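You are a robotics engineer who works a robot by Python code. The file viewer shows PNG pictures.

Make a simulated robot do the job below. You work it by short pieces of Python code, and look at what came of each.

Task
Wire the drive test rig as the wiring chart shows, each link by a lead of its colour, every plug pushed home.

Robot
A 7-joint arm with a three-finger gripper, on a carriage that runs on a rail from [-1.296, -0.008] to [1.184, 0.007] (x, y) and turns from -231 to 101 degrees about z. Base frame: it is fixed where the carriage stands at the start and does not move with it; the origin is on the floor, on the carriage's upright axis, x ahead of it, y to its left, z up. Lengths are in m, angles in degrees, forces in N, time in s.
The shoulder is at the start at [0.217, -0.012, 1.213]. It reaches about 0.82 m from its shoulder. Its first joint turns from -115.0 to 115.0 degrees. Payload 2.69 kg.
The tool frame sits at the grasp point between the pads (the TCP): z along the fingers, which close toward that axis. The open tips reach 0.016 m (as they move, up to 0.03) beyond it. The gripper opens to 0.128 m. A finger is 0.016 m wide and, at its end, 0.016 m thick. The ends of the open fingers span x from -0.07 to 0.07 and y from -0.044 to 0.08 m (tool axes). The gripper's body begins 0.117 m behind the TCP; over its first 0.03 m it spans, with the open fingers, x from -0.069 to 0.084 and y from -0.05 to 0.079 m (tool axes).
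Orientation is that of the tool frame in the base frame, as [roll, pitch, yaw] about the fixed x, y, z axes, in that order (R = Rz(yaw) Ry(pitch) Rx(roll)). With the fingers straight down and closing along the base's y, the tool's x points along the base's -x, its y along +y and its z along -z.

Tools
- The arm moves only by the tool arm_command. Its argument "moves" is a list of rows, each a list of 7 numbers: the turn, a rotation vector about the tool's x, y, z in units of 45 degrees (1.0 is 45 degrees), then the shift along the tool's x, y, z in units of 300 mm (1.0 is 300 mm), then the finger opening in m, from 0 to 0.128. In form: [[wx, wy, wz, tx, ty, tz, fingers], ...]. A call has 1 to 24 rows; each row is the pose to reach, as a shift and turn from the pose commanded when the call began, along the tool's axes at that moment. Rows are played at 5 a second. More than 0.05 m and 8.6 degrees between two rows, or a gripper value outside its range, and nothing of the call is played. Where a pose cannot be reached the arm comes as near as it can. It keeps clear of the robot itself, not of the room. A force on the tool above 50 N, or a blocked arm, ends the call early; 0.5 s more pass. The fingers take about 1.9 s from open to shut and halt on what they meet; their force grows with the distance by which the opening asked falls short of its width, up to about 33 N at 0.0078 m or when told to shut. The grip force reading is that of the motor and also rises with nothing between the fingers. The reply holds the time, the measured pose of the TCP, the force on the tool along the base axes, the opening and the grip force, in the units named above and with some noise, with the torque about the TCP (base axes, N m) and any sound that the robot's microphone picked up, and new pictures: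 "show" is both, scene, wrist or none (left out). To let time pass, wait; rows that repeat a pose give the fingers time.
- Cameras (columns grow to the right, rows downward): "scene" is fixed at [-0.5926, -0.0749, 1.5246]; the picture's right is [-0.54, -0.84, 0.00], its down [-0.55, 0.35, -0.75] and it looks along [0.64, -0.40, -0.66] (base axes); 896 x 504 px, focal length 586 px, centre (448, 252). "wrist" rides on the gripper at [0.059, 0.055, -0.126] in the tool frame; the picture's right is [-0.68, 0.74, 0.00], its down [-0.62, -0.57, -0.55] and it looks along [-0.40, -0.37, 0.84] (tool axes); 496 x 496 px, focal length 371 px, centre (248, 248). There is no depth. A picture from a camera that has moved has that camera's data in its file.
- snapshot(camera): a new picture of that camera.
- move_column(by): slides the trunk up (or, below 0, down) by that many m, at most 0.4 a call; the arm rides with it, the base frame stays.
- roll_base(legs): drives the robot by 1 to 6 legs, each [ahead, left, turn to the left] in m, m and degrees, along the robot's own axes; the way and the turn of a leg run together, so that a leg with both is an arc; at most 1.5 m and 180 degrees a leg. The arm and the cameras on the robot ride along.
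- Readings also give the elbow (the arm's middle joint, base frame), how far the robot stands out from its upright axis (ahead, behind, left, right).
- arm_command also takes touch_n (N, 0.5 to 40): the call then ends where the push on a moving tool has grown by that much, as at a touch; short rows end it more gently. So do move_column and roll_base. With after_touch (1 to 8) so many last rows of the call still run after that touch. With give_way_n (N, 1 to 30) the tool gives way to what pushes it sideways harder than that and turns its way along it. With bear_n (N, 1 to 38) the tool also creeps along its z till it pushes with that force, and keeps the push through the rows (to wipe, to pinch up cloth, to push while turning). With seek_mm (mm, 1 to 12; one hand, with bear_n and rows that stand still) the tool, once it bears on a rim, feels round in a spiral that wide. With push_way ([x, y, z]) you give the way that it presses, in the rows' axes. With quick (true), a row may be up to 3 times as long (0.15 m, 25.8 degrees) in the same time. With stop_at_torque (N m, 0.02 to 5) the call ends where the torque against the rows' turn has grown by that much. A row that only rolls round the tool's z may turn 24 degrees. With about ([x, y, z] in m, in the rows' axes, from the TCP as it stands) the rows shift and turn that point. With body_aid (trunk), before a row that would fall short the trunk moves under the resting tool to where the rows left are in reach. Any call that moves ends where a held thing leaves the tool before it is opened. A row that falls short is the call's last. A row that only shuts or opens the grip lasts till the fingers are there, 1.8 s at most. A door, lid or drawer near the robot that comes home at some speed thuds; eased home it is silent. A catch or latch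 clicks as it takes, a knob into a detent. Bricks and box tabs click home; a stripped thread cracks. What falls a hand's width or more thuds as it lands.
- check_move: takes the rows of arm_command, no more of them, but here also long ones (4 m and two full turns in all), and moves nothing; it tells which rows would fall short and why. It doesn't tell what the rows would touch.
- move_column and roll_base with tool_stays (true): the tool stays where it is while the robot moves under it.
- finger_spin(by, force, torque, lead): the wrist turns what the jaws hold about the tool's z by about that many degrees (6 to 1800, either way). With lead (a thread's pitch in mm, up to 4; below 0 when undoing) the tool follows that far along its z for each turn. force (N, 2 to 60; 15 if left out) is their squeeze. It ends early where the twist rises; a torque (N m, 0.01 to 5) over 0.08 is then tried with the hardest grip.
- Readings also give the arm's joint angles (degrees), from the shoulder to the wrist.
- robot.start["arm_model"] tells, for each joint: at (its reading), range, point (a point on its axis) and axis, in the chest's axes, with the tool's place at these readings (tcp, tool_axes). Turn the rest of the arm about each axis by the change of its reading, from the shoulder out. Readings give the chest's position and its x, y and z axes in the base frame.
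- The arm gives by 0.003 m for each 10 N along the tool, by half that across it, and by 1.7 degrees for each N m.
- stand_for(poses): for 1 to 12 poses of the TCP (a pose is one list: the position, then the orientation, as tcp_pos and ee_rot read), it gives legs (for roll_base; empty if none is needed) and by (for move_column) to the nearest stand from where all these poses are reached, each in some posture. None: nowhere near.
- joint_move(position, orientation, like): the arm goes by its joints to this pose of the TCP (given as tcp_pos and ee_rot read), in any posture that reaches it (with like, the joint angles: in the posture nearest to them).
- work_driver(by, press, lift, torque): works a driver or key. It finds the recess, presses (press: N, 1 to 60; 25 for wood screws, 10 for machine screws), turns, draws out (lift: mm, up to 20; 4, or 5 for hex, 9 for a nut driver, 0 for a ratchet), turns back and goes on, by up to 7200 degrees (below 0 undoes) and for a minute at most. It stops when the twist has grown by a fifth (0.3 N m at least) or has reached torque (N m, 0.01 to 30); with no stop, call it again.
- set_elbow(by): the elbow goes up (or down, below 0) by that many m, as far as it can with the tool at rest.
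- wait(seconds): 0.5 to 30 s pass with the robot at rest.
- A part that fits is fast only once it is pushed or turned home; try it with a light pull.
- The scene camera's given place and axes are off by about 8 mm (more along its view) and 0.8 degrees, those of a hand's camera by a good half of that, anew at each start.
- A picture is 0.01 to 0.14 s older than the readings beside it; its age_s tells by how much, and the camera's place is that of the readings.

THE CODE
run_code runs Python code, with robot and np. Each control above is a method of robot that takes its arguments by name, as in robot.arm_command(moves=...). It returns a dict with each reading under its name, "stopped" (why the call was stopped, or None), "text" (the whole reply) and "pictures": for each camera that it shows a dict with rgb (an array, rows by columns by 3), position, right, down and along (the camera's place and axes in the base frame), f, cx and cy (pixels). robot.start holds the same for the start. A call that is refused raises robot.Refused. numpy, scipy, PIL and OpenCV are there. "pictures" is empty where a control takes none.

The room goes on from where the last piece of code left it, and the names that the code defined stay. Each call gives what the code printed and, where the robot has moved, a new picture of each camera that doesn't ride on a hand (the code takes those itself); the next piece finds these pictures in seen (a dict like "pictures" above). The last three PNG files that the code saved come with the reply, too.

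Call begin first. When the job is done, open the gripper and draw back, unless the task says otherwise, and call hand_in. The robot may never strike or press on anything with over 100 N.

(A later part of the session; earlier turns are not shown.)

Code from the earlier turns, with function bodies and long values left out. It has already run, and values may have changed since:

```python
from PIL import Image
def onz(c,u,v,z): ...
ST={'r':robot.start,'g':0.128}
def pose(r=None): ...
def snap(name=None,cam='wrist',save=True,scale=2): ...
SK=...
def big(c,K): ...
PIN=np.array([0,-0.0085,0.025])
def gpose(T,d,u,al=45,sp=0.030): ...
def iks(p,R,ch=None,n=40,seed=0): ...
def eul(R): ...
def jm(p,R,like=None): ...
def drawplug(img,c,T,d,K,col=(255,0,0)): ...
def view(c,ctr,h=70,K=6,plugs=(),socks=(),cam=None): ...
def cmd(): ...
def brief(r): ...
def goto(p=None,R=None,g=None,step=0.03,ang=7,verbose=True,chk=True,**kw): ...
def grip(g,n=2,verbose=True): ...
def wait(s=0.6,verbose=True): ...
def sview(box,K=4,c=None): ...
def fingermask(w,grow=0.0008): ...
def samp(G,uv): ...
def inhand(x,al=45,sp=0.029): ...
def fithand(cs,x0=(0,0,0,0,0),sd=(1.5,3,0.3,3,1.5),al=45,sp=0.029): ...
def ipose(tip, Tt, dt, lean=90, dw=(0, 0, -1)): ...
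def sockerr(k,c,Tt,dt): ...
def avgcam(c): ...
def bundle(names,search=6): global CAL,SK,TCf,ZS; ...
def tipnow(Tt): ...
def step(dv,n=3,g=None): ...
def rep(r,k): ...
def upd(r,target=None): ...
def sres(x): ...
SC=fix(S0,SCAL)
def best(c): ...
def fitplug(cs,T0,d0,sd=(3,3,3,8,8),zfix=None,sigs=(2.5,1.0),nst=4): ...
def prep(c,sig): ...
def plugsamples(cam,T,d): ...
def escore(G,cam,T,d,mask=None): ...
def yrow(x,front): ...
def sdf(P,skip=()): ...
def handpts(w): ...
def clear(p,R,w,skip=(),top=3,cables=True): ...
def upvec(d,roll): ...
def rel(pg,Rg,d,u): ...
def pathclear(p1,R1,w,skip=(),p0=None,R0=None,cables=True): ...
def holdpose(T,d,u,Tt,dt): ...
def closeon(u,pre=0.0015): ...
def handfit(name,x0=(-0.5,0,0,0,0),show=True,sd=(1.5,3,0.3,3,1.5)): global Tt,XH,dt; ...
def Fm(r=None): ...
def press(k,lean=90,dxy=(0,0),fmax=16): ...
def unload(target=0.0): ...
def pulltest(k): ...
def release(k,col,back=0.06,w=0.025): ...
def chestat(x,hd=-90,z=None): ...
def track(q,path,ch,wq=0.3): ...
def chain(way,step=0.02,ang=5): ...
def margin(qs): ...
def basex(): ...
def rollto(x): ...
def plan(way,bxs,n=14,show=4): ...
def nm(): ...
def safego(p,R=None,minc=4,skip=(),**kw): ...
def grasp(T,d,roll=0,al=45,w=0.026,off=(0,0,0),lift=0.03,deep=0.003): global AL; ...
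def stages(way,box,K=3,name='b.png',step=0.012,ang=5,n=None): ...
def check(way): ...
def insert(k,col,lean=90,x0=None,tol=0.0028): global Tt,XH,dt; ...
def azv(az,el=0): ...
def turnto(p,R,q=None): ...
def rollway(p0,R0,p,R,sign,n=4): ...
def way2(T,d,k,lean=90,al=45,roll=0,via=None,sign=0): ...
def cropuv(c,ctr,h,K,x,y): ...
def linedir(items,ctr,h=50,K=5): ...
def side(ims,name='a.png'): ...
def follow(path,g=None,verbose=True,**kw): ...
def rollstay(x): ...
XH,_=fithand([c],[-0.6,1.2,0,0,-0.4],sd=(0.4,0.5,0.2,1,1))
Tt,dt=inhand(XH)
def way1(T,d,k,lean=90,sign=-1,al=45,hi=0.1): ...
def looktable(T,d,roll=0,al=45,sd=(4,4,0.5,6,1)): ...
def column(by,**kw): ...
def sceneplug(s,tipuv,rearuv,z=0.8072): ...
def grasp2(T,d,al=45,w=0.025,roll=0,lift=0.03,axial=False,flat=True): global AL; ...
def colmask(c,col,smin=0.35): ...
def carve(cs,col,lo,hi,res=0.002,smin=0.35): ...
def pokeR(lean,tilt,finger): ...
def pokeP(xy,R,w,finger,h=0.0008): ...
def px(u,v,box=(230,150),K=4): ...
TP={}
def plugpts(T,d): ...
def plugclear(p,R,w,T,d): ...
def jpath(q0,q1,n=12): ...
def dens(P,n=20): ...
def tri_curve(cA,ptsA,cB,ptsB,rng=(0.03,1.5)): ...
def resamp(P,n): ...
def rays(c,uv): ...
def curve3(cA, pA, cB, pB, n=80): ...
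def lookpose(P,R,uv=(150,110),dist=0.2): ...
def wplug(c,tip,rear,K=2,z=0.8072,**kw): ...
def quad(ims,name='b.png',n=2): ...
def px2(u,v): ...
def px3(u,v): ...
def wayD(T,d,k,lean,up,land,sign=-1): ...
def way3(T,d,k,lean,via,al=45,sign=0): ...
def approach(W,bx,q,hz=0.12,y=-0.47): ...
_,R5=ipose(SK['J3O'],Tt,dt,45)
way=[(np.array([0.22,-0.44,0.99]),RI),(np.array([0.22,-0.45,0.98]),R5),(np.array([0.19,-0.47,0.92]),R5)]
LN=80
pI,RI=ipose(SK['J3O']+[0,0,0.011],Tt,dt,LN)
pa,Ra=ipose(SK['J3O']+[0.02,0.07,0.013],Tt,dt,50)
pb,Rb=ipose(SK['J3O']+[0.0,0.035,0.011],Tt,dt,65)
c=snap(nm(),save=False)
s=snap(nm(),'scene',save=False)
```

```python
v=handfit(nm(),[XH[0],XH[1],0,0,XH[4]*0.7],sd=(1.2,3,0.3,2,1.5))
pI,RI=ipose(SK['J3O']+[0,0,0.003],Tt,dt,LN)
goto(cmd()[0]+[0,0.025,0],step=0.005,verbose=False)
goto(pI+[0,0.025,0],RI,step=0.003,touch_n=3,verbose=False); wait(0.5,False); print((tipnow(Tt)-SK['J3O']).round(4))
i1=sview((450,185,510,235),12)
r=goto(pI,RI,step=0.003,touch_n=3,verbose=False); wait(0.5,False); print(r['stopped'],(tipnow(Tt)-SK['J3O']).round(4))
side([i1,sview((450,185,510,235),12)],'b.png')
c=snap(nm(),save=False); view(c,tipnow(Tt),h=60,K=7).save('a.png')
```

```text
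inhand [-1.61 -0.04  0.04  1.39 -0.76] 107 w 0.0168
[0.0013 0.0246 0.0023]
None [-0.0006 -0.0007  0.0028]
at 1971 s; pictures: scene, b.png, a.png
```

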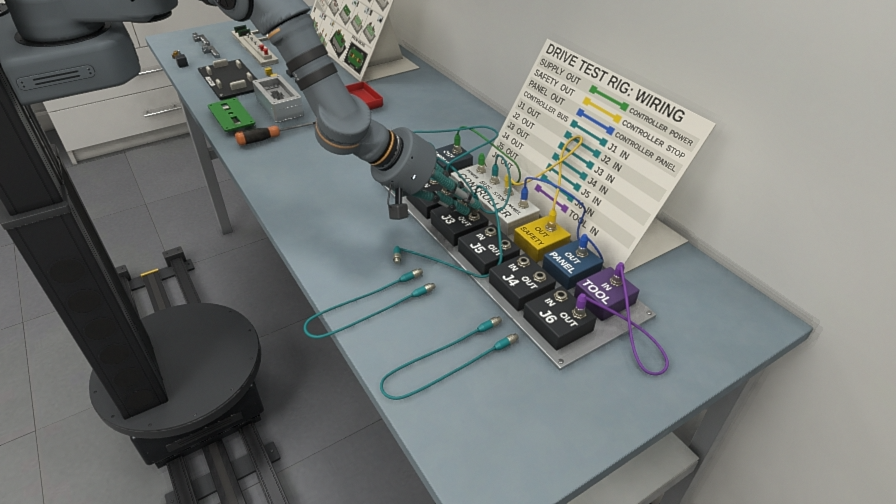

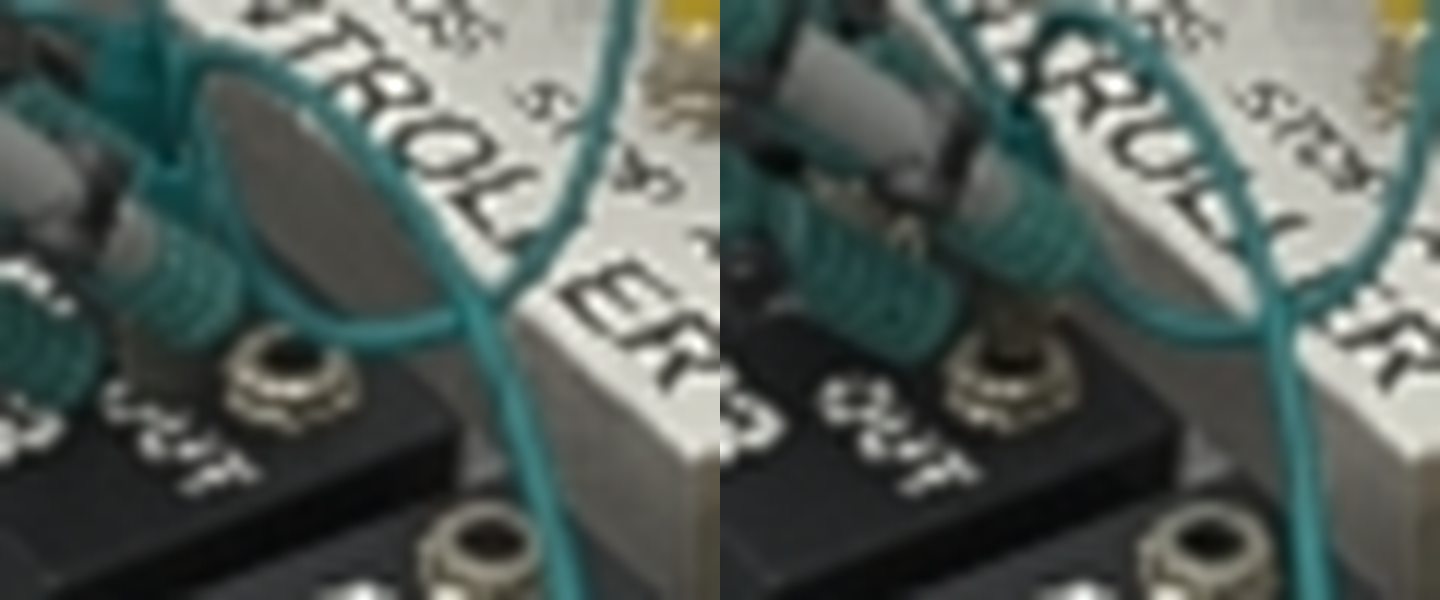

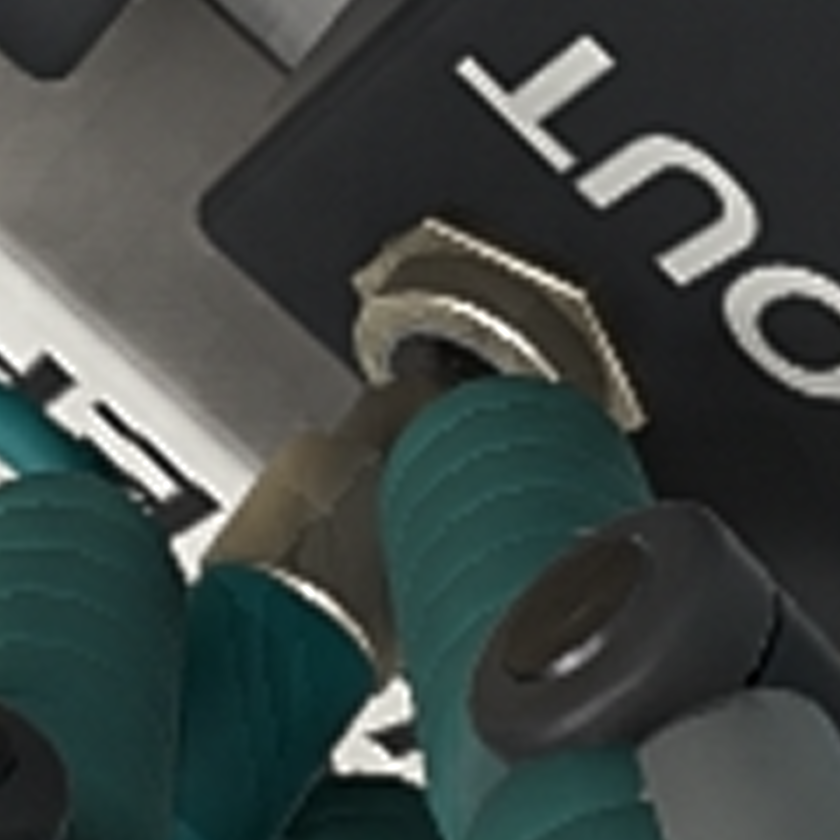

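```python
def seat(k,col,lean):
    ok=press(k,lean)
    if ok:
        pulltest(k); release(k,col)
        c2=snap(nm(),save=False); side([Image.fromarray(big(c2,2)).crop((100,0,900,800)),view(c2,SK[k]+[0,0,0.01],h=50,K=6)])
    return ok
ok=seat('J3O','teal',LN); print(ok)
if ok: safego(cmd()[0]+[0,0.03,0.03],step=0.01,touch_n=3); safego(cmd()[0]+[0.03,0.0,0.10],step=0.02)
s=snap(nm(),'scene',save=False)
sview((360,160,560,320),6,s).save('b.png')
```

```text
J3O OK -0.6:0.1(-0.1,0.0) 0.5:0.8(0.2,-0.3) 0.9:2.6(-0.2,-0.3) 1.3:2.9(0.6,0.1) 2.2:5.2(0.5,0.0) 2.6:7.4(0.5,-0.1) 3.4:8.4(1.1,-0.2) 4.0:10.1(1.3,-0.3) 4.6:11.9(1.1,0.2) heard: snap 7.2:8.5(0.8,-0.4) 7.5:10.6(1.5,-0.1) 7.6:13.1(2.3,-0.8) 8.2:15.5(2.2,-0.1)
pull [-1.6 -2.8 -3.2] rise mm 0.0 depth 8.1 [ 1.  -1.6  0. ]
True
at 2005 s; pictures: scene, a.png, b.png
```

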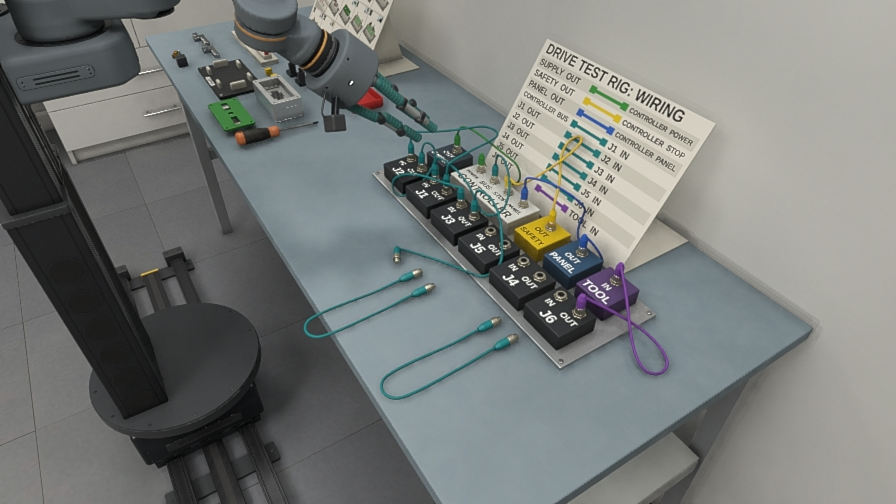

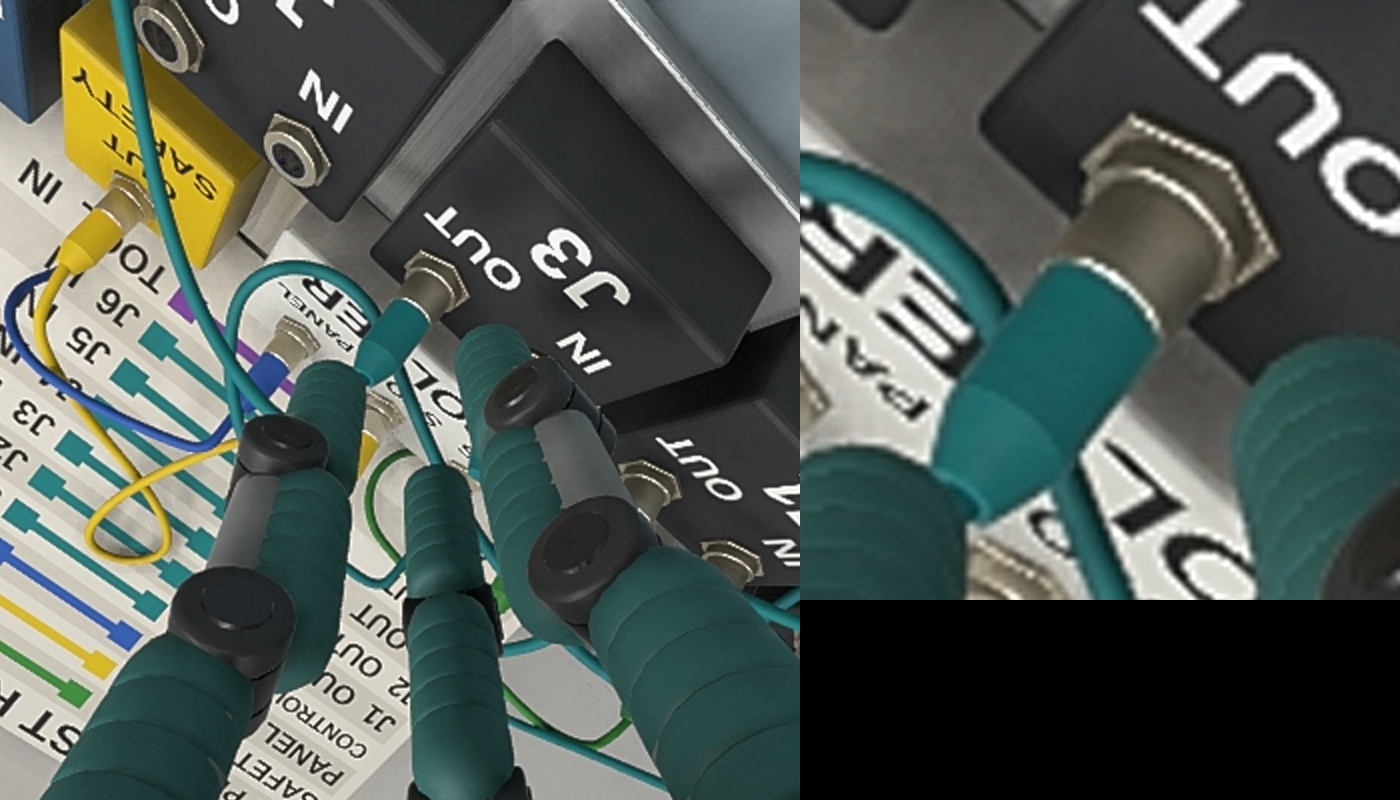

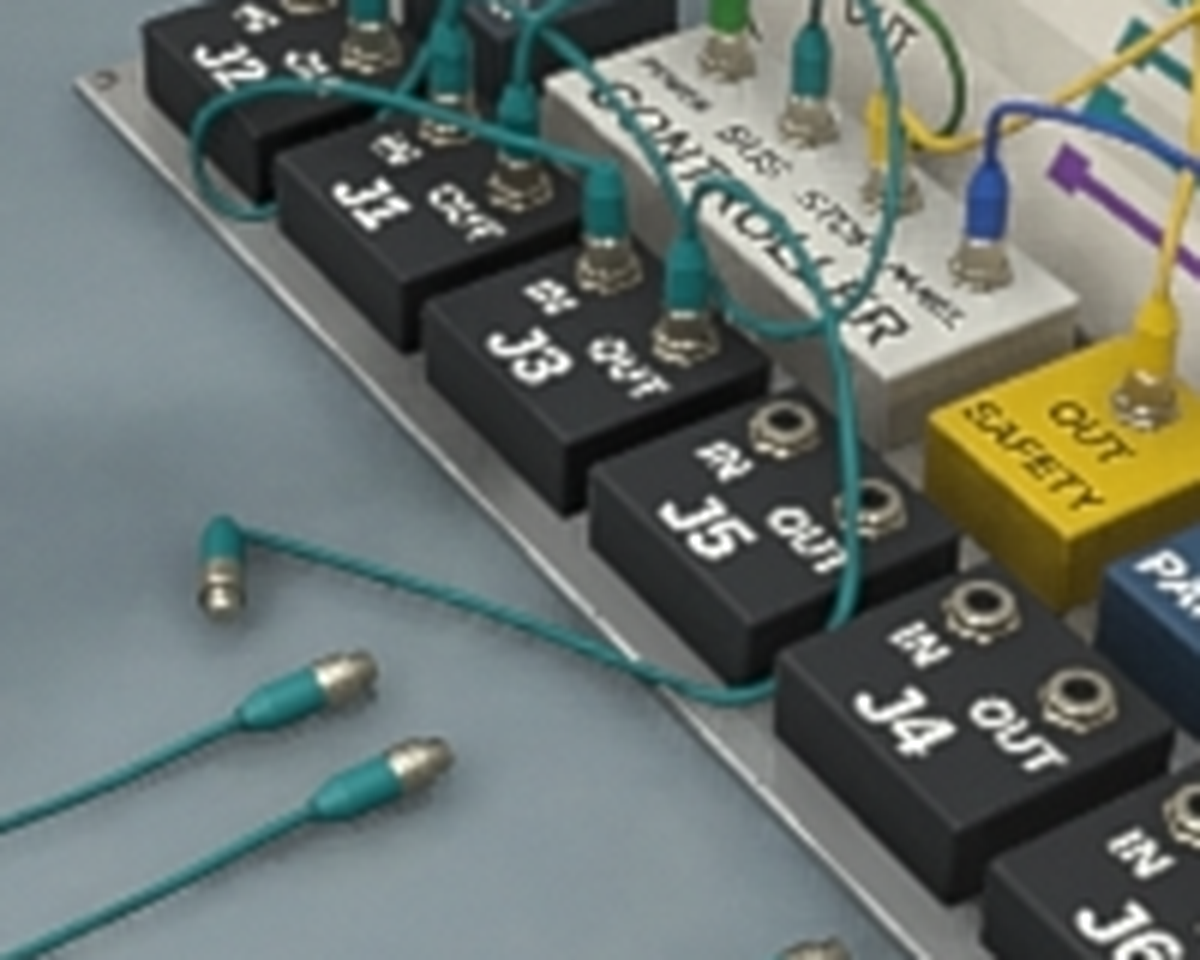

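```python
T,d=sceneplug(s,px(220,606,(360,160),6),px(222,524,(360,160),6)); T=T+[-0.0025,0,0]
rear=T-0.0445*d; print('rear',rear.round(4))
print([onz(SC,*px(u,v,(360,160),6),0.806).round(3) for u,v in [(250,538),(350,570),(500,618),(640,668),(740,695)]])
view(s,T-0.02*d,h=22,K=14,plugs=[(T+[0.0025,0,0],d)],cam=SC).save('a.png')
left=np.cross([0,0,1.],d)
st=T-0.013*d+left*0.0185; print('start',st.round(4))
Rp=pokeR(75,28,'A'); pp=pokeP(st[:2],Rp,0.04,'A',0.0015)
print(clear(pp,Rp,0.04,(),3,False),plugclear(pp,Rp,0.04,T,d),plugclear(pp,Rp,0.04,*TP['T5b']),check([(pp+[0,0,0.05],Rp),(pp,Rp),(pp+[0.06,0.03,0],Rp)]))
```

```text
len 0.0387331631721322
fit [ 0.1262 -0.4253  0.8072] [-0.8674  0.4975  0.0024] az 150.2 el 0.1 [ 0.3 -0.1 -0.   0.6  0.1] 93
rear [ 0.1623 -0.4474  0.8071]
[array([ 0.153, -0.451,  0.806]), array([ 0.124, -0.47 ,  0.806]), array([ 0.081, -0.497,  0.806]), array([ 0.039, -0.521,  0.806]), array([ 0.014, -0.54 ,  0.806])]
start [ 0.1258 -0.4478  0.8072]
[(1.5, 'table', 'Atip'), (27.8, 'plate', 'Ctip'), (35.9, 'J3', 'Ctip')] (np.float64(1.0), 'Af') (np.float64(22.7), 'Btip') every row is in reach
at 2005 s; pictures: scene, a.png
```

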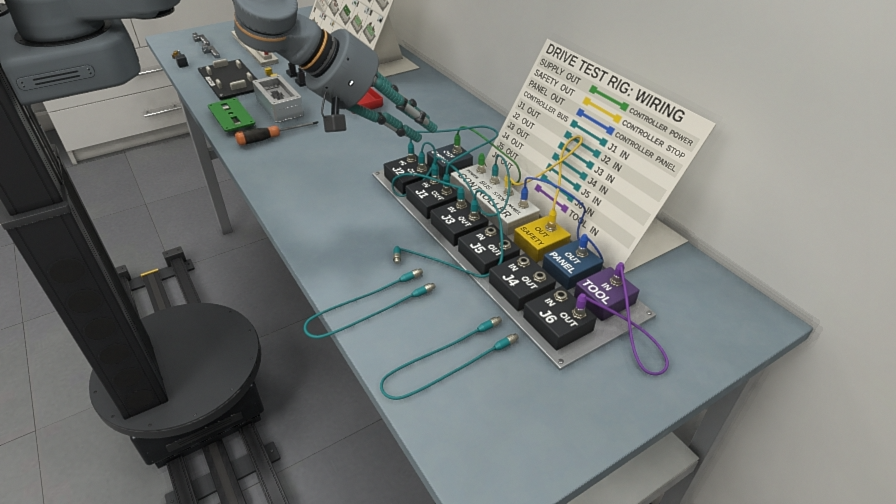

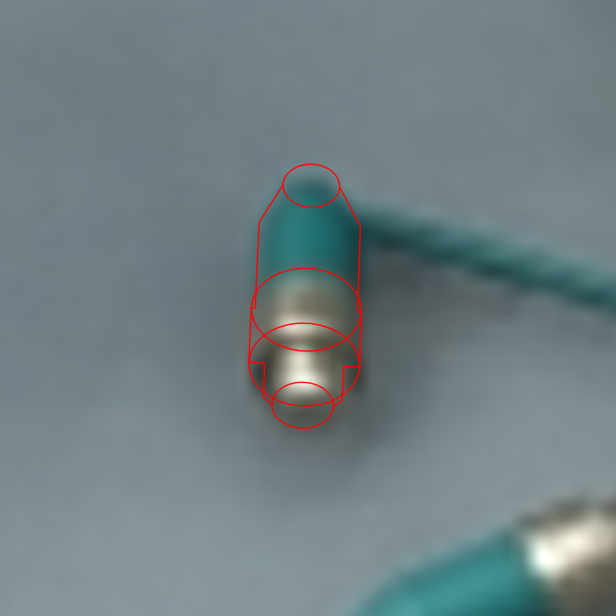

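```python
grip(0.04,1,False)
ctr=np.array([0.161,-0.4465])
def arcp(a,r=0.037): return pokeP(ctr+r*azv(a)[:2],Rp,0.04,'A',0.0015)
pp=arcp(184)
print(plugclear(pp,Rp,0.04,T,d))
safego(pp+[0,-0.003,0.07],Rp,step=0.015); safego(pp+[0,-0.003,0.02],Rp,step=0.01)
r=goto(pp,Rp,step=0.003,touch_n=3,verbose=False); print(r['stopped'])
ims=[sview((350,190,470,290),5)]
for a0,a1 in((184,150),(150,110),(110,66)):
    r=follow([(arcp(a),Rp) for a in np.linspace(a0,a1,9)[1:]],verbose=False,touch_n=4); wait(0.5,False); print(r['stopped'],Fm(ST['r'])); ims.append(sview((350,190,470,290),5))
    if r['stopped']: break
quad(ims)
```

```text
(np.float64(2.7), 'Af')
None
None [-0.65 -0.12 -0.26]
None [ 0.3   0.05 -0.09]
None [-0.84  0.23  1.04]
at 2019 s; pictures: scene, b.png
```

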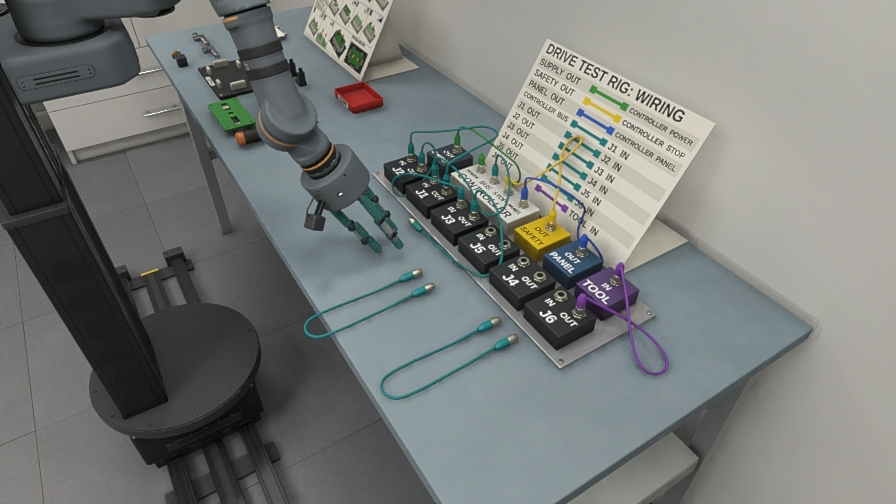

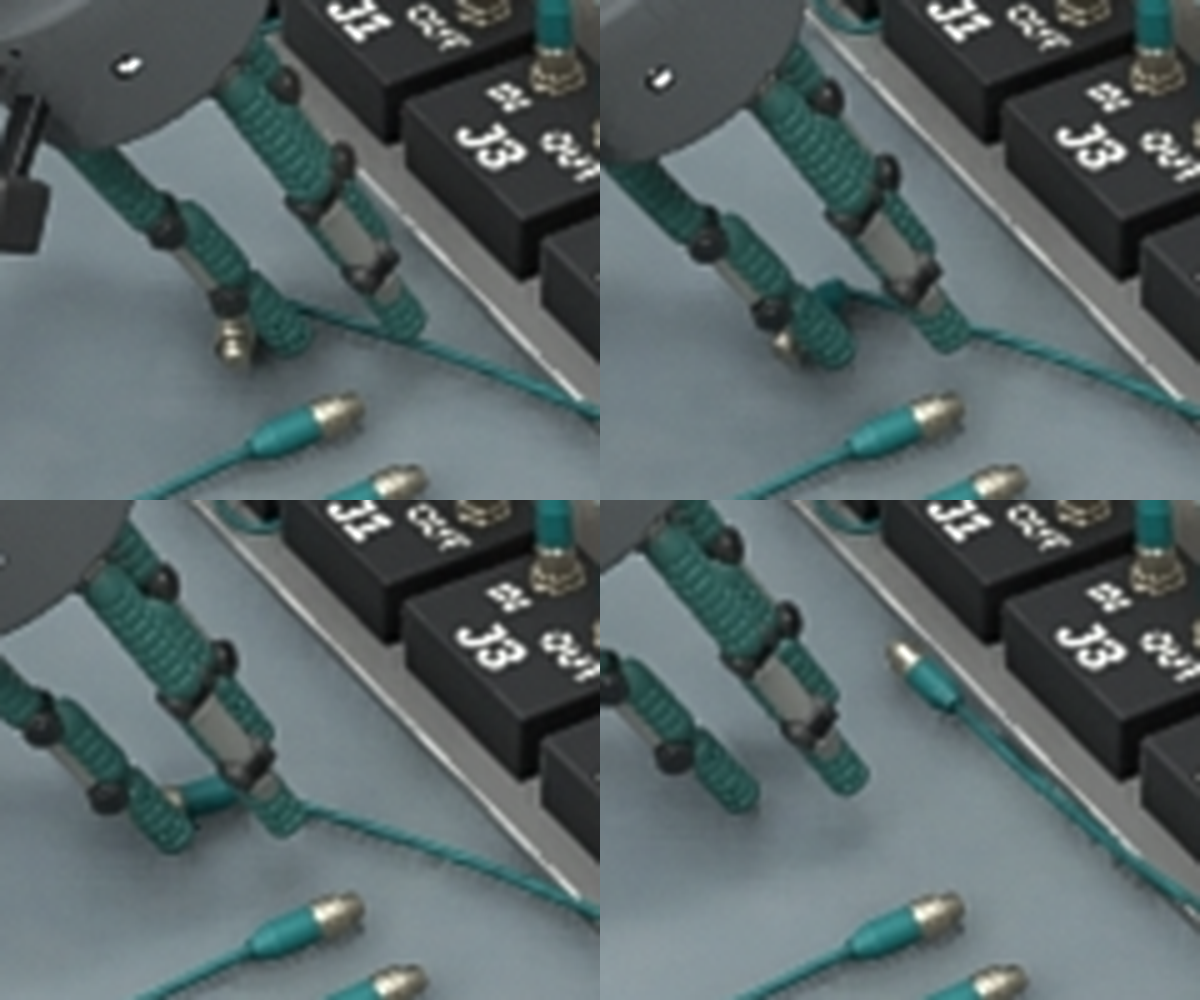

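```python
safego(cmd()[0]+[0,0,0.03],step=0.008); safego(cmd()[0]+[0.05,0.02,0.14],step=0.02); wait(0.5,False)
s=snap(nm(),'scene',save=False)
T,d=sceneplug(s,px(892-600,648-500,(350,190),5),px(958-600,708-500,(350,190),5)); T=T+[-0.0025,0,0]
view(s,T-0.02*d,h=25,K=14,plugs=[(T+[0.0025,0,0],d)],cam=SC).save('a.png')
print('PIN',PIN)
for al in (45,55):
  for ro in (0,-15,-25,-35):
    u=upvec(d,ro); pg,Rg=gpose(T,d,u,al,0.029)
    # lowest offset along u at which the hand is clear
    for off in np.arange(0,0.015,0.0005):
        cl=clear(pg+u*off,Rg,0.0205,(),3,False)
        if cl[0][0]>-1.1: break
    print(al,ro,round(off*1000,1),cl)
```

```text
len 0.04685906078492928
fit [ 0.2239 -0.5107  0.8072] [ 1.      0.0044 -0.0004] az 0.3 el -0.0 [-1.3  3.4  0.   3.7 -0. ] 117
PIN [ 0.     -0.0085  0.025 ]
45 0 14.5 [(-5.1, 'J3', 'Ckn'), (4.2, 'J1', 'Ctip'), (5.8, 'plate', 'Ctip')]
45 -15 7.5 [(-0.9, 'J3', 'Ckn'), (2.5, 'plate', 'Ctip'), (3.0, 'table', 'Btip')]
45 -25 7.0 [(-0.6, 'table', 'Btip'), (3.3, 'J3', 'Ctip'), (4.0, 'plate', 'Ctip')]
45 -35 10.5 [(-0.9, 'table', 'Btip'), (7.6, 'J3', 'Ctip'), (8.5, 'plate', 'Ctip')]
55 0 14.5 [(-4.4, 'J3', 'Ckn'), (3.9, 'J1', 'Ctip'), (6.5, 'plate', 'Ctip')]
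55 -15 3.5 [(-1.0, 'J3', 'Ckn'), (-0.6, 'plate', 'Ctip'), (-0.1, 'table', 'Btip')]
55 -25 6.0 [(-1.0, 'table', 'Btip'), (3.0, 'J3', 'Ctip'), (3.7, 'plate', 'Ctip')]
55 -35 10.0 [(-0.9, 'table', 'Btip'), (7.5, 'J3', 'Ctip'), (8.6, 'plate', 'Ctip')]
at 2023 s; pictures: scene, a.png
```

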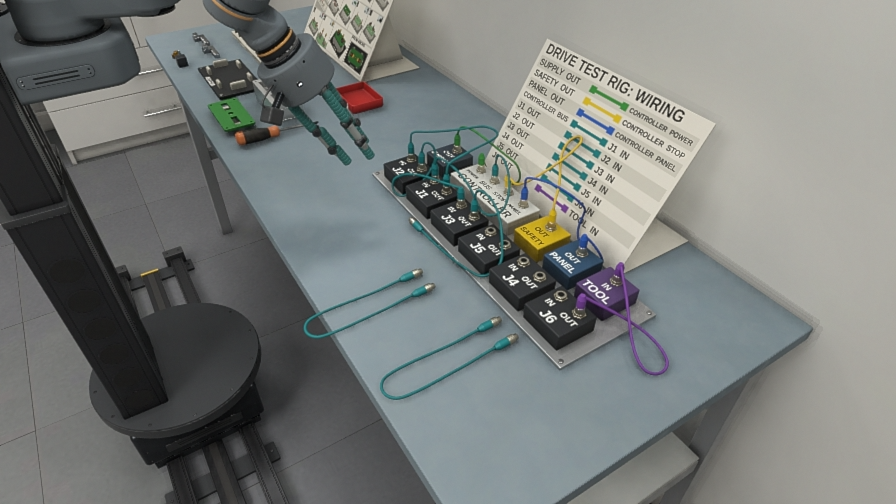

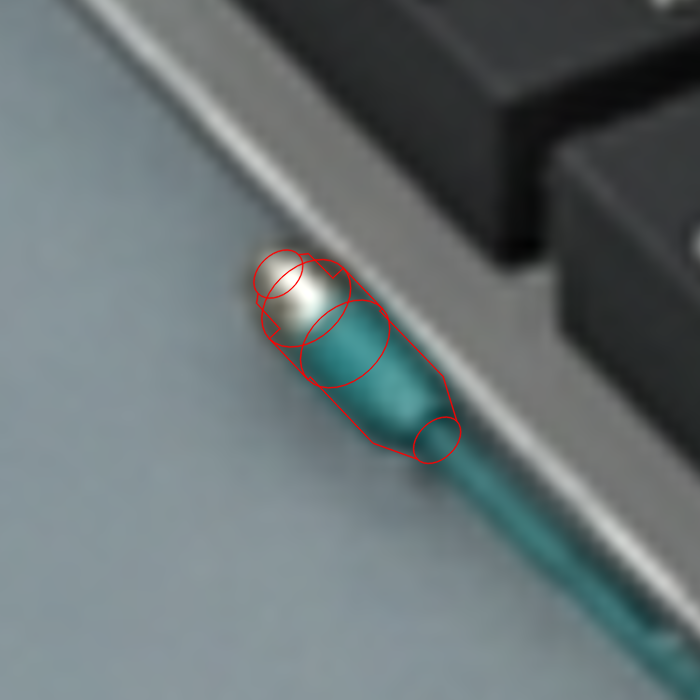

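```python
T=np.array([0.2214,-0.5107,0.8072]); d=np.array([1.,0,0])
for al,sp in ((50,0.031),(55,0.031)):
  for ro in (-17,-20,-23):
    u=upvec(d,ro); pg,Rg=gpose(T,d,u,al,sp)
    for off in np.arange(0,0.015,0.00025):
        cl=clear(pg+u*off,Rg,0.0205,(),4,False)
        if cl[0][0]>-0.9: break
    print(al,ro,round(off*1000,1),cl,clear(pg+u*(off+0.003),Rg,0.0238,(),1,False))
AL=50;SP=0.031
u=upvec(d,-20); pg,Rg=gpose(T,d,u,50,SP)
W=way3(T+[0,0.045,0],d,'J4I',95,(0.08,-0.48,1.03),al=50)
W=[(pg+[0,0.03,0.16],Rg),(pg+u*0.005,Rg)]+W[1:]
bx,q=plan(W,[0.2,0.25,0.3,0.35,0.4,0.45],show=6)
```

```text
50 -17 4.0 [(-0.6, 'table', 'Btip'), (-0.1, 'plate', 'Ctip'), (0.0, 'J3', 'Ckn'), (7.2, 'J1', 'Ctip')] [(-0.3, 'J3', 'Ctip')]
50 -20 5.0 [(-0.6, 'table', 'Btip'), (1.2, 'J3', 'Ctip'), (1.5, 'plate', 'Ctip'), (7.8, 'J1', 'Ctip')] [(0.6, 'J3', 'Ctip')]
50 -23 6.0 [(-0.7, 'table', 'Btip'), (2.2, 'J3', 'Ctip'), (3.0, 'plate', 'Ctip'), (8.4, 'J1', 'Ctip')] [(0.9, 'table', 'Btip')]
55 -17 3.5 [(-0.8, 'table', 'Btip'), (-0.3, 'plate', 'Ctip'), (0.3, 'J3', 'Ctip'), (6.9, 'J1', 'Ctip')] [(-0.4, 'J3', 'Ctip')]
55 -20 4.5 [(-0.8, 'table', 'Btip'), (1.1, 'J3', 'Ctip'), (1.3, 'plate', 'Ctip'), (7.5, 'J1', 'Ctip')] [(0.5, 'J3', 'Ctip')]
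55 -23 5.5 [(-0.8, 'table', 'Btip'), (2.0, 'J3', 'Ctip'), (2.8, 'plate', 'Ctip'), (8.1, 'J1', 'Ctip')] [(0.8, 'table', 'Btip')]
plan 31 0.45 [  39.   19.   56.   92. -120.  -79.  111.] [70. 77. 62. 31. 34. 78. 33.] 7
plan 31 0.4 [  36.   20.   51.  105. -118.  -70.  103.] [75. 70. 59. 22. 34. 89. 40.] 7
plan 31 0.45 [  31.   30.   57.   88. -121.  -83.  112.] [75. 58. 66. 43. 33. 76. 33.] 7
plan 31 0.45 [  28.   35.   58.   87. -121.  -84.  113.] [77. 52. 67. 47. 33. 75. 33.] 6
plan 31 0.35 [  21.   36.   49.  111. -119.  -67.   98.] [87. 44. 60. 25. 34. 96. 46.] 7
plan 30 0.35 [  18.   40.   49.  110. -120.  -68.   99.] [89. 40. 60. 28. 33. 95. 46.] 7
at 2023 s; pictures: none, as the robot has not moved
```

```python
okp=approach(W,bx,q,hz=0.12)
u=upvec(d,-20); pg,Rg=gpose(T,d,u,50,SP)
safego(pg+u*0.075+Rg[:,0]*0.008,Rg); wait(0.5,False); c1=snap(nm(),save=False)
T1,d1=fitplug([c1],T,d,sd=(3,1.5,0.3,2,0.7))
grip(0.036,1,False)
pg,Rg=gpose(T1,d,u,50,SP)
print(clear(pg+u*0.034,Rg,0.036,(),3,False))
safego(pg+u*0.034,Rg); wait(0.5,False); c2=snap(nm(),save=False)
T1,d1=fitplug([c1,c2],T1,d1,sd=(1.5,1.5,0.3,2,0.7),sigs=(1.5,0.9),nst=1)
side([view(c,T1-0.02*d1,h=55,K=5,plugs=[(T1,d1)]) for c in(c1,c2)])
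Image.fromarray(big(c2,2)).save('b.png')
```

```text
base [0.4524, 0.0047, -90.4] [0.0271, -0.4692, 1.1201] None
joint path (197.7, 'skJ3O', 'Btip') zmin 1.1 ymin -0.49
t 2031.1 p [0.1819, -0.4715, 1.1117] rot [140.3, 20.2, 90.0] F [-0.9, 0.1, -0.3] T [-0.01, 0.03, 0.01] w 0.0597 gf 0.1
[40.3, 17.0, 40.0, 89.8, -115.5, -97.3, 129.4]
every row is in reach
fit [ 0.2234 -0.5099  0.8071] [ 1.      0.0034 -0.0011] az 0.2 el -0.1 [ 2.  -0.7 -0.  -0.2 -0.1] 147
[(4.6, 'J3', 'Ctip'), (10.5, 'J1', 'Ctip'), (21.2, 'table', 'Btip')]
fit [ 0.2233 -0.5096  0.807 ] [ 0.9999  0.015  -0.0023] az 0.9 el -0.1 [-0.1 -0.1 -0.1 -0.7 -0.1] 128
at 2036 s; pictures: scene, a.png, b.png
```

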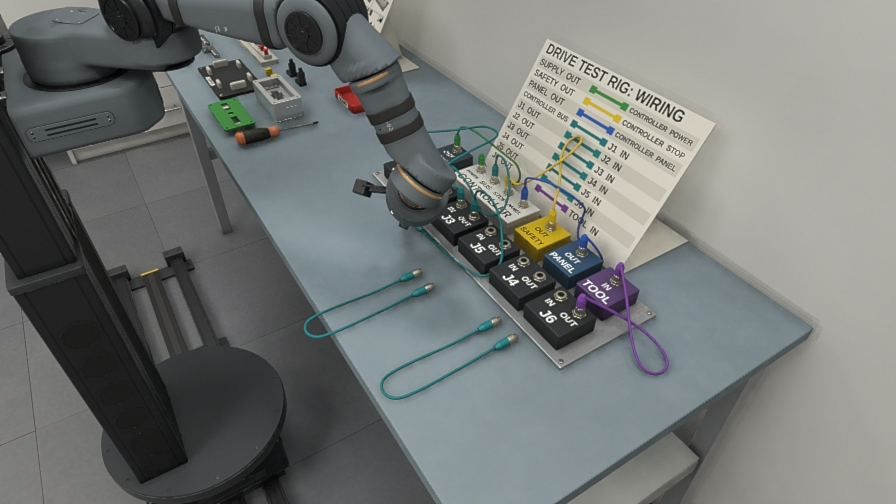

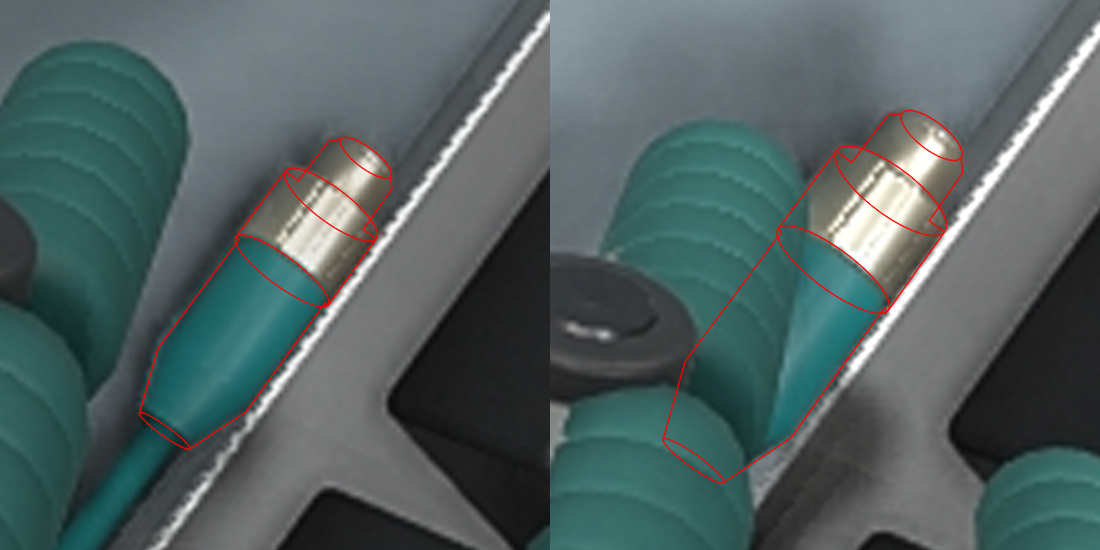

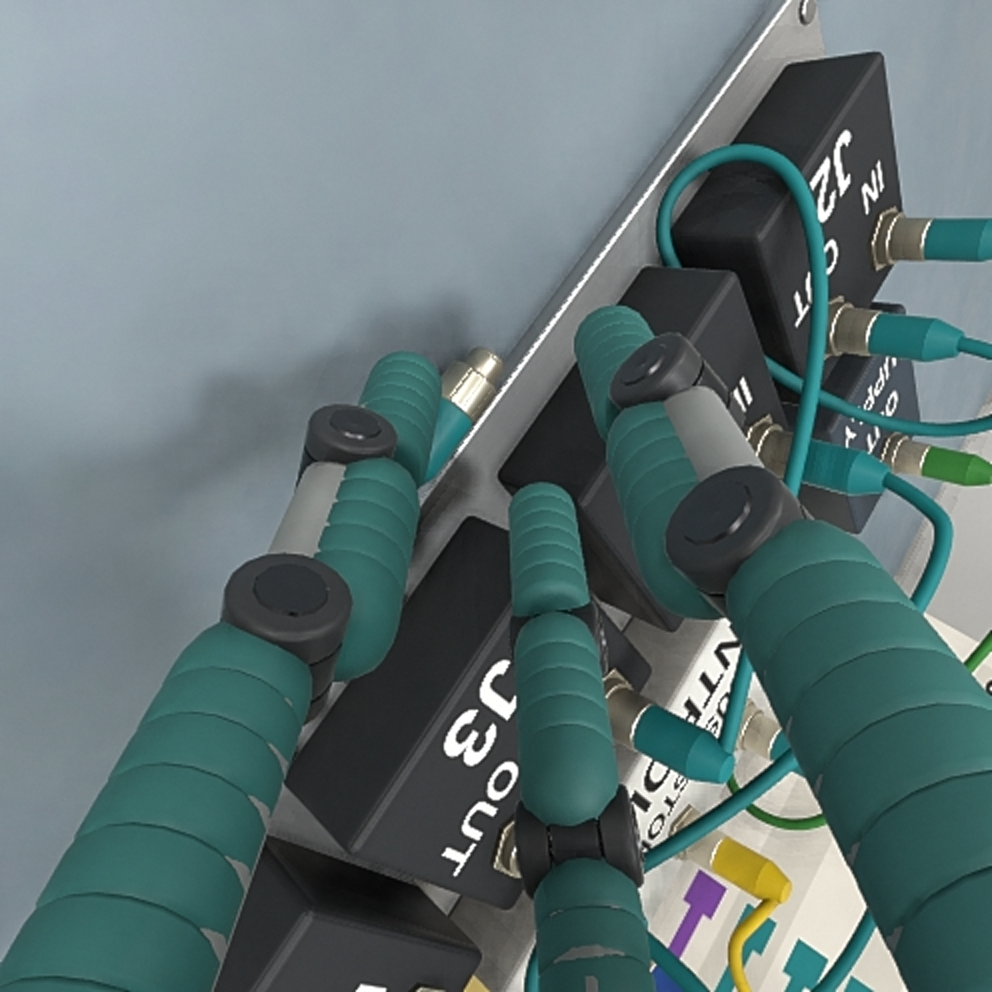

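```python
T=np.array([T1[0],T1[1],0.8072]); d=azv(0.3); u=upvec(d,-19); pg,Rg=gpose(T,d,u,50,SP)
grip(0.0205,1,False)
goto(pg+u*0.014,Rg,step=0.004,touch_n=3,verbose=False); print(rel(pg,Rg,d,u))
r=goto(pg+u*0.002,Rg,step=0.0015,touch_n=3,verbose=False); wait(0.5,False); print(rel(pg,Rg,d,u),Fm(ST['r']))
c=snap(nm(),save=False); T2,d2=fitplug([c],T,d,sd=(2,2,0.3,4,0.7),sigs=(1.8,0.9),nst=2)
view(c,T2-0.02*d2,h=65,K=6,plugs=[(T2,d2)]).save('a.png')
print(clear(*pose(),0.0205,(),4,False))
```

```text
[13.3  0.6  0.7]
  touch: stopped in row 7: the force on the tool changed by as much a [0.183, -0.4993, 0.8374]
[7.4 0.3 0. ] [-0.35  0.3   0.49]
fit [ 0.2237 -0.5097  0.8072] [ 0.9999  0.0131 -0.0008] az 0.8 el -0.0 [ 0.5  0.3 -0.  -0.5 -0. ] 113
[(2.0, 'table', 'Btip'), (3.5, 'J3', 'Ctip'), (3.6, 'plate', 'Ctip'), (6.8, 'J1', 'Ctip')]
at 2041 s; pictures: scene, a.png
```

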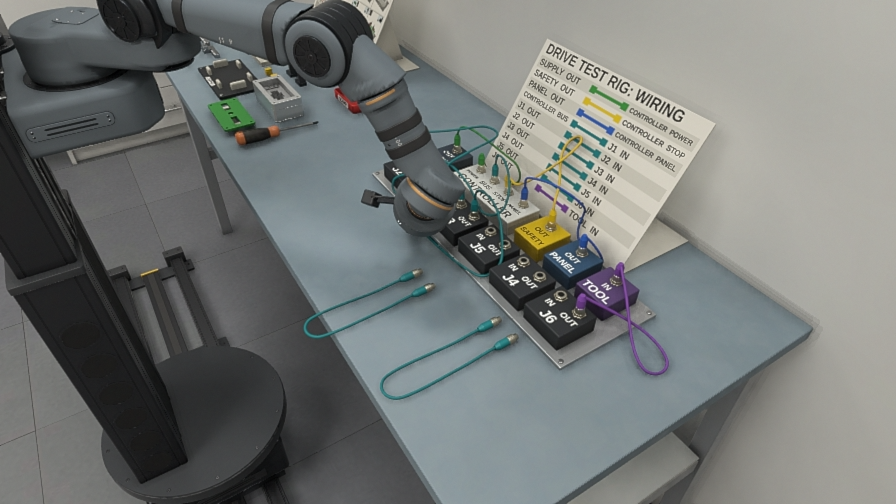

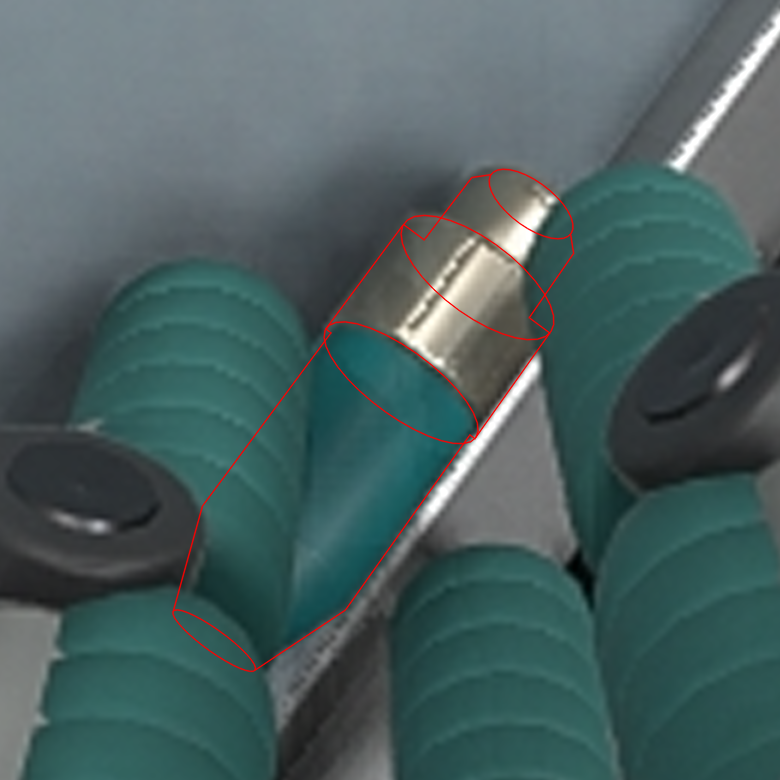

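```python
for i in range(8):
    r=step(-u*0.0008,4); F=Fm(r); print(rel(pg,Rg,d,u),F.round(1))
    if np.linalg.norm(F)>2.5: break
```

```text
[7.3 0.3 0.1] [-1.4  0.6  2.4]
at 2042 s; pictures: scene
```

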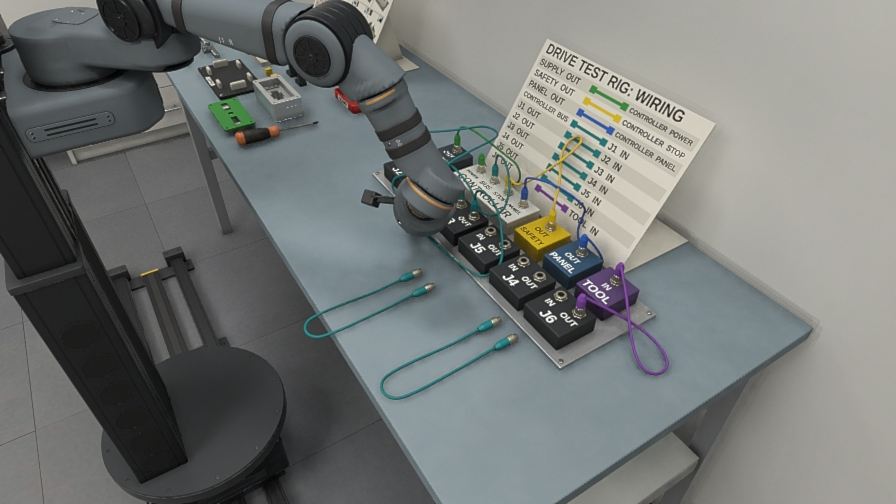

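```python
def avg(n=8):
    Fs=[];Ts=[]
    for i in range(n):
        r=wait(0.5,False); r=ST['r']; Fs.append(Fm(r)); Ts.append(r['torque'])
    return np.mean(Fs,0),np.mean(Ts,0)
step(-u*0.0008,3); F1,M1=avg(); step(u*0.003,3); F0,M0=avg()
F=F1-F0;M=M1-M0; print(F.round(2),M.round(3))
p,R=pose(); P,Rr,L=handpts(0.0205); Pw=P@R.T
for lab in ('Atip','Btip','Ctip','Ckn','Bkn','body','box2'):
    m=np.array([l==lab for l in L]); Q=Pw[m]; i=(Q[:,2]-Rr[m]).argmin(); rr=Q[i]-[0,0,Rr[m][i]]; print(lab,(p+rr).round(4),np.cross(rr,F).round(3))
```

```text
[-1.19  0.81  2.54] [0.058 0.018 0.028]
Atip [ 0.21   -0.4987  0.825 ] [ 0.011 -0.053  0.022]
Btip [ 0.189  -0.4897  0.8031] [0.051 0.027 0.015]
Ctip [ 0.1892 -0.5196  0.8134] [-0.033  0.014 -0.02 ]
Ckn [ 0.1643 -0.5184  0.8331] [-0.046  0.054 -0.039]
Bkn [ 0.164  -0.4818  0.8204] [0.057 0.07  0.005]
body [ 0.0737 -0.4534  0.8903] [ 0.073  0.217 -0.035]
box2 [ 0.1199 -0.4979  0.9567] [-0.094  0.02  -0.05 ]
at 2051 s; pictures: scene
```

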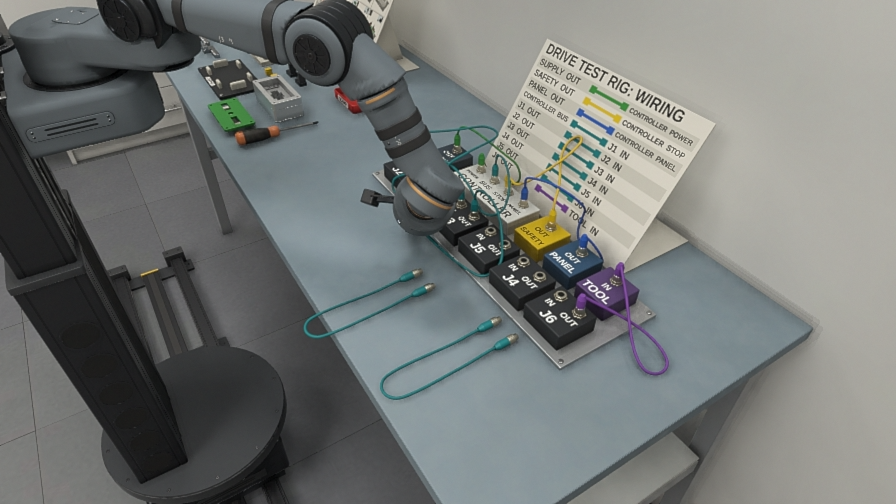

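```python
u=upvec(d,-14); pg,Rg=gpose(T,d,u,50,SP)
print(clear(pg+u*0.005,Rg,0.0205,(),4,False))
goto(pg+u*0.009,Rg,step=0.002,ang=2,touch_n=3,verbose=False)
for i in range(10):
    r=step(-u*0.0008,4); F=Fm(r); print(rel(pg,Rg,d,u),F.round(1),r['torque'])
    if np.linalg.norm(F)>2.5: break
c=snap(nm(),save=False); T2,d2=fitplug([c],T,d,sd=(2,2,0.3,4,0.7),sigs=(1.8,0.9),nst=2)
view(c,T2-0.02*d2,h=65,K=6,plugs=[(T2,d2)]).save('a.png')
```

```text
[(-0.7, 'J3', 'Ckn'), (0.2, 'plate', 'Ctip'), (1.2, 'table', 'Btip'), (6.0, 'J1', 'Ctip')]
[ 7.7 -0.1 -1.3] [ 0.6  0.2 -0. ] [0.04, 0.0, 0.01]
[ 8.6 -1.1 -1.3] [-0.  -0.1  0.1] [0.01, 0.01, 0.03]
[ 6.2  0.3 -1.2] [ 0.5 -0.2 -0. ] [0.0, 0.02, 0.0]
[ 6.  -0.4 -0.1] [ 0.1 -0.3  0.4] [-0.02, -0.02, -0.01]
[ 5.7 -0.4 -0.1] [ 0.4 -0.2  1.8] [-0.06, -0.04, -0.01]
[ 5.6 -0.4 -0.2] [-0.8  0.4  3.3] [-0.08, 0.0, -0.01]
fit [ 0.2236 -0.5089  0.8072] [0.9999 0.0104 0.0017] az 0.6 el 0.1 [ 0.3 -0.6 -0.  -0.3  0.1] 112
at 2058 s; pictures: scene, a.png
```

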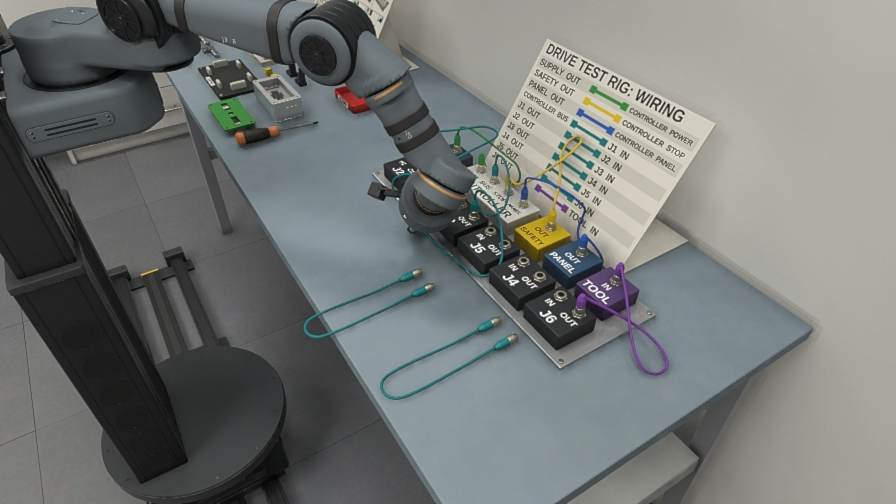

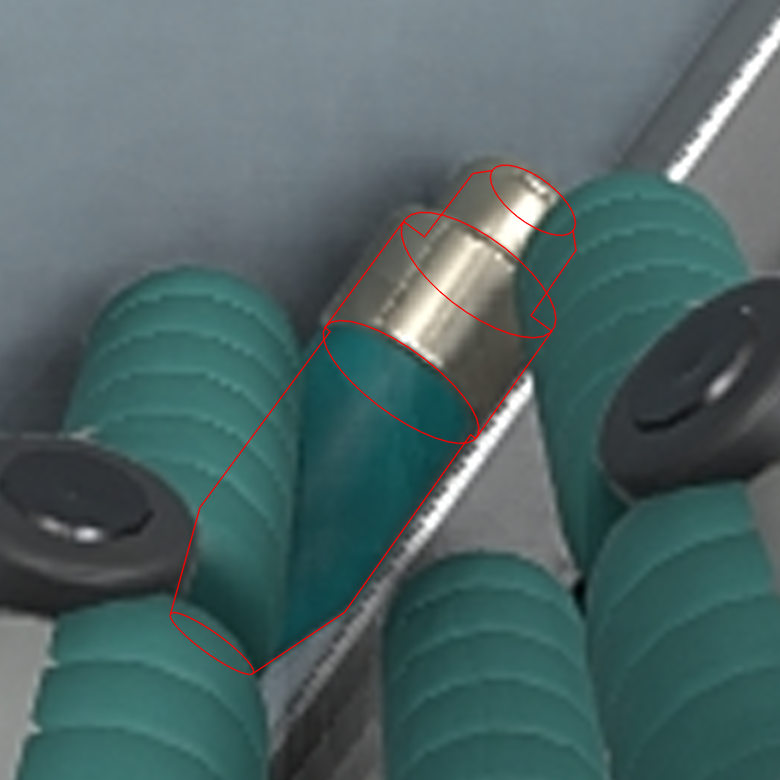

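```python
step(-u*0.0008,2)
grip(0.015,1); r=grip(0.011,1); print(rel(pg,Rg,d,u))
goto(cmd()[0]+u*0.010,step=0.002,verbose=False); wait(0.5,False)
v=handfit(nm(),x0=(-5,0,0,0,0),sd=(3,3,0.5,4,3)); v.save('a.png'); print(tipnow(Tt).round(4),Fm(ST['r']))
```

```text
t 2058.7 p [0.1818, -0.5049, 0.8359] rot [139.9, 14.1, 90.4] F [0.03, -0.7, 5.46] T [-0.16, -0.03, 0.0] w 0.0163 gf 6.4
t 2063.9 p [0.1819, -0.5048, 0.8359] rot [140.1, 14.1, 90.0] F [-0.05, -1.46, 4.05] T [-0.09, -0.03, -0.05] w 0.0161 gf 15.7
[ 4.4 -0.8 -2.1]
inhand [-5.13  1.35  0.09  0.98  1.72] 99 w 0.0161
[ 0.2232 -0.5075  0.8168] [-0.03  0.    0.08]
at 2066 s; pictures: scene, a.png
```

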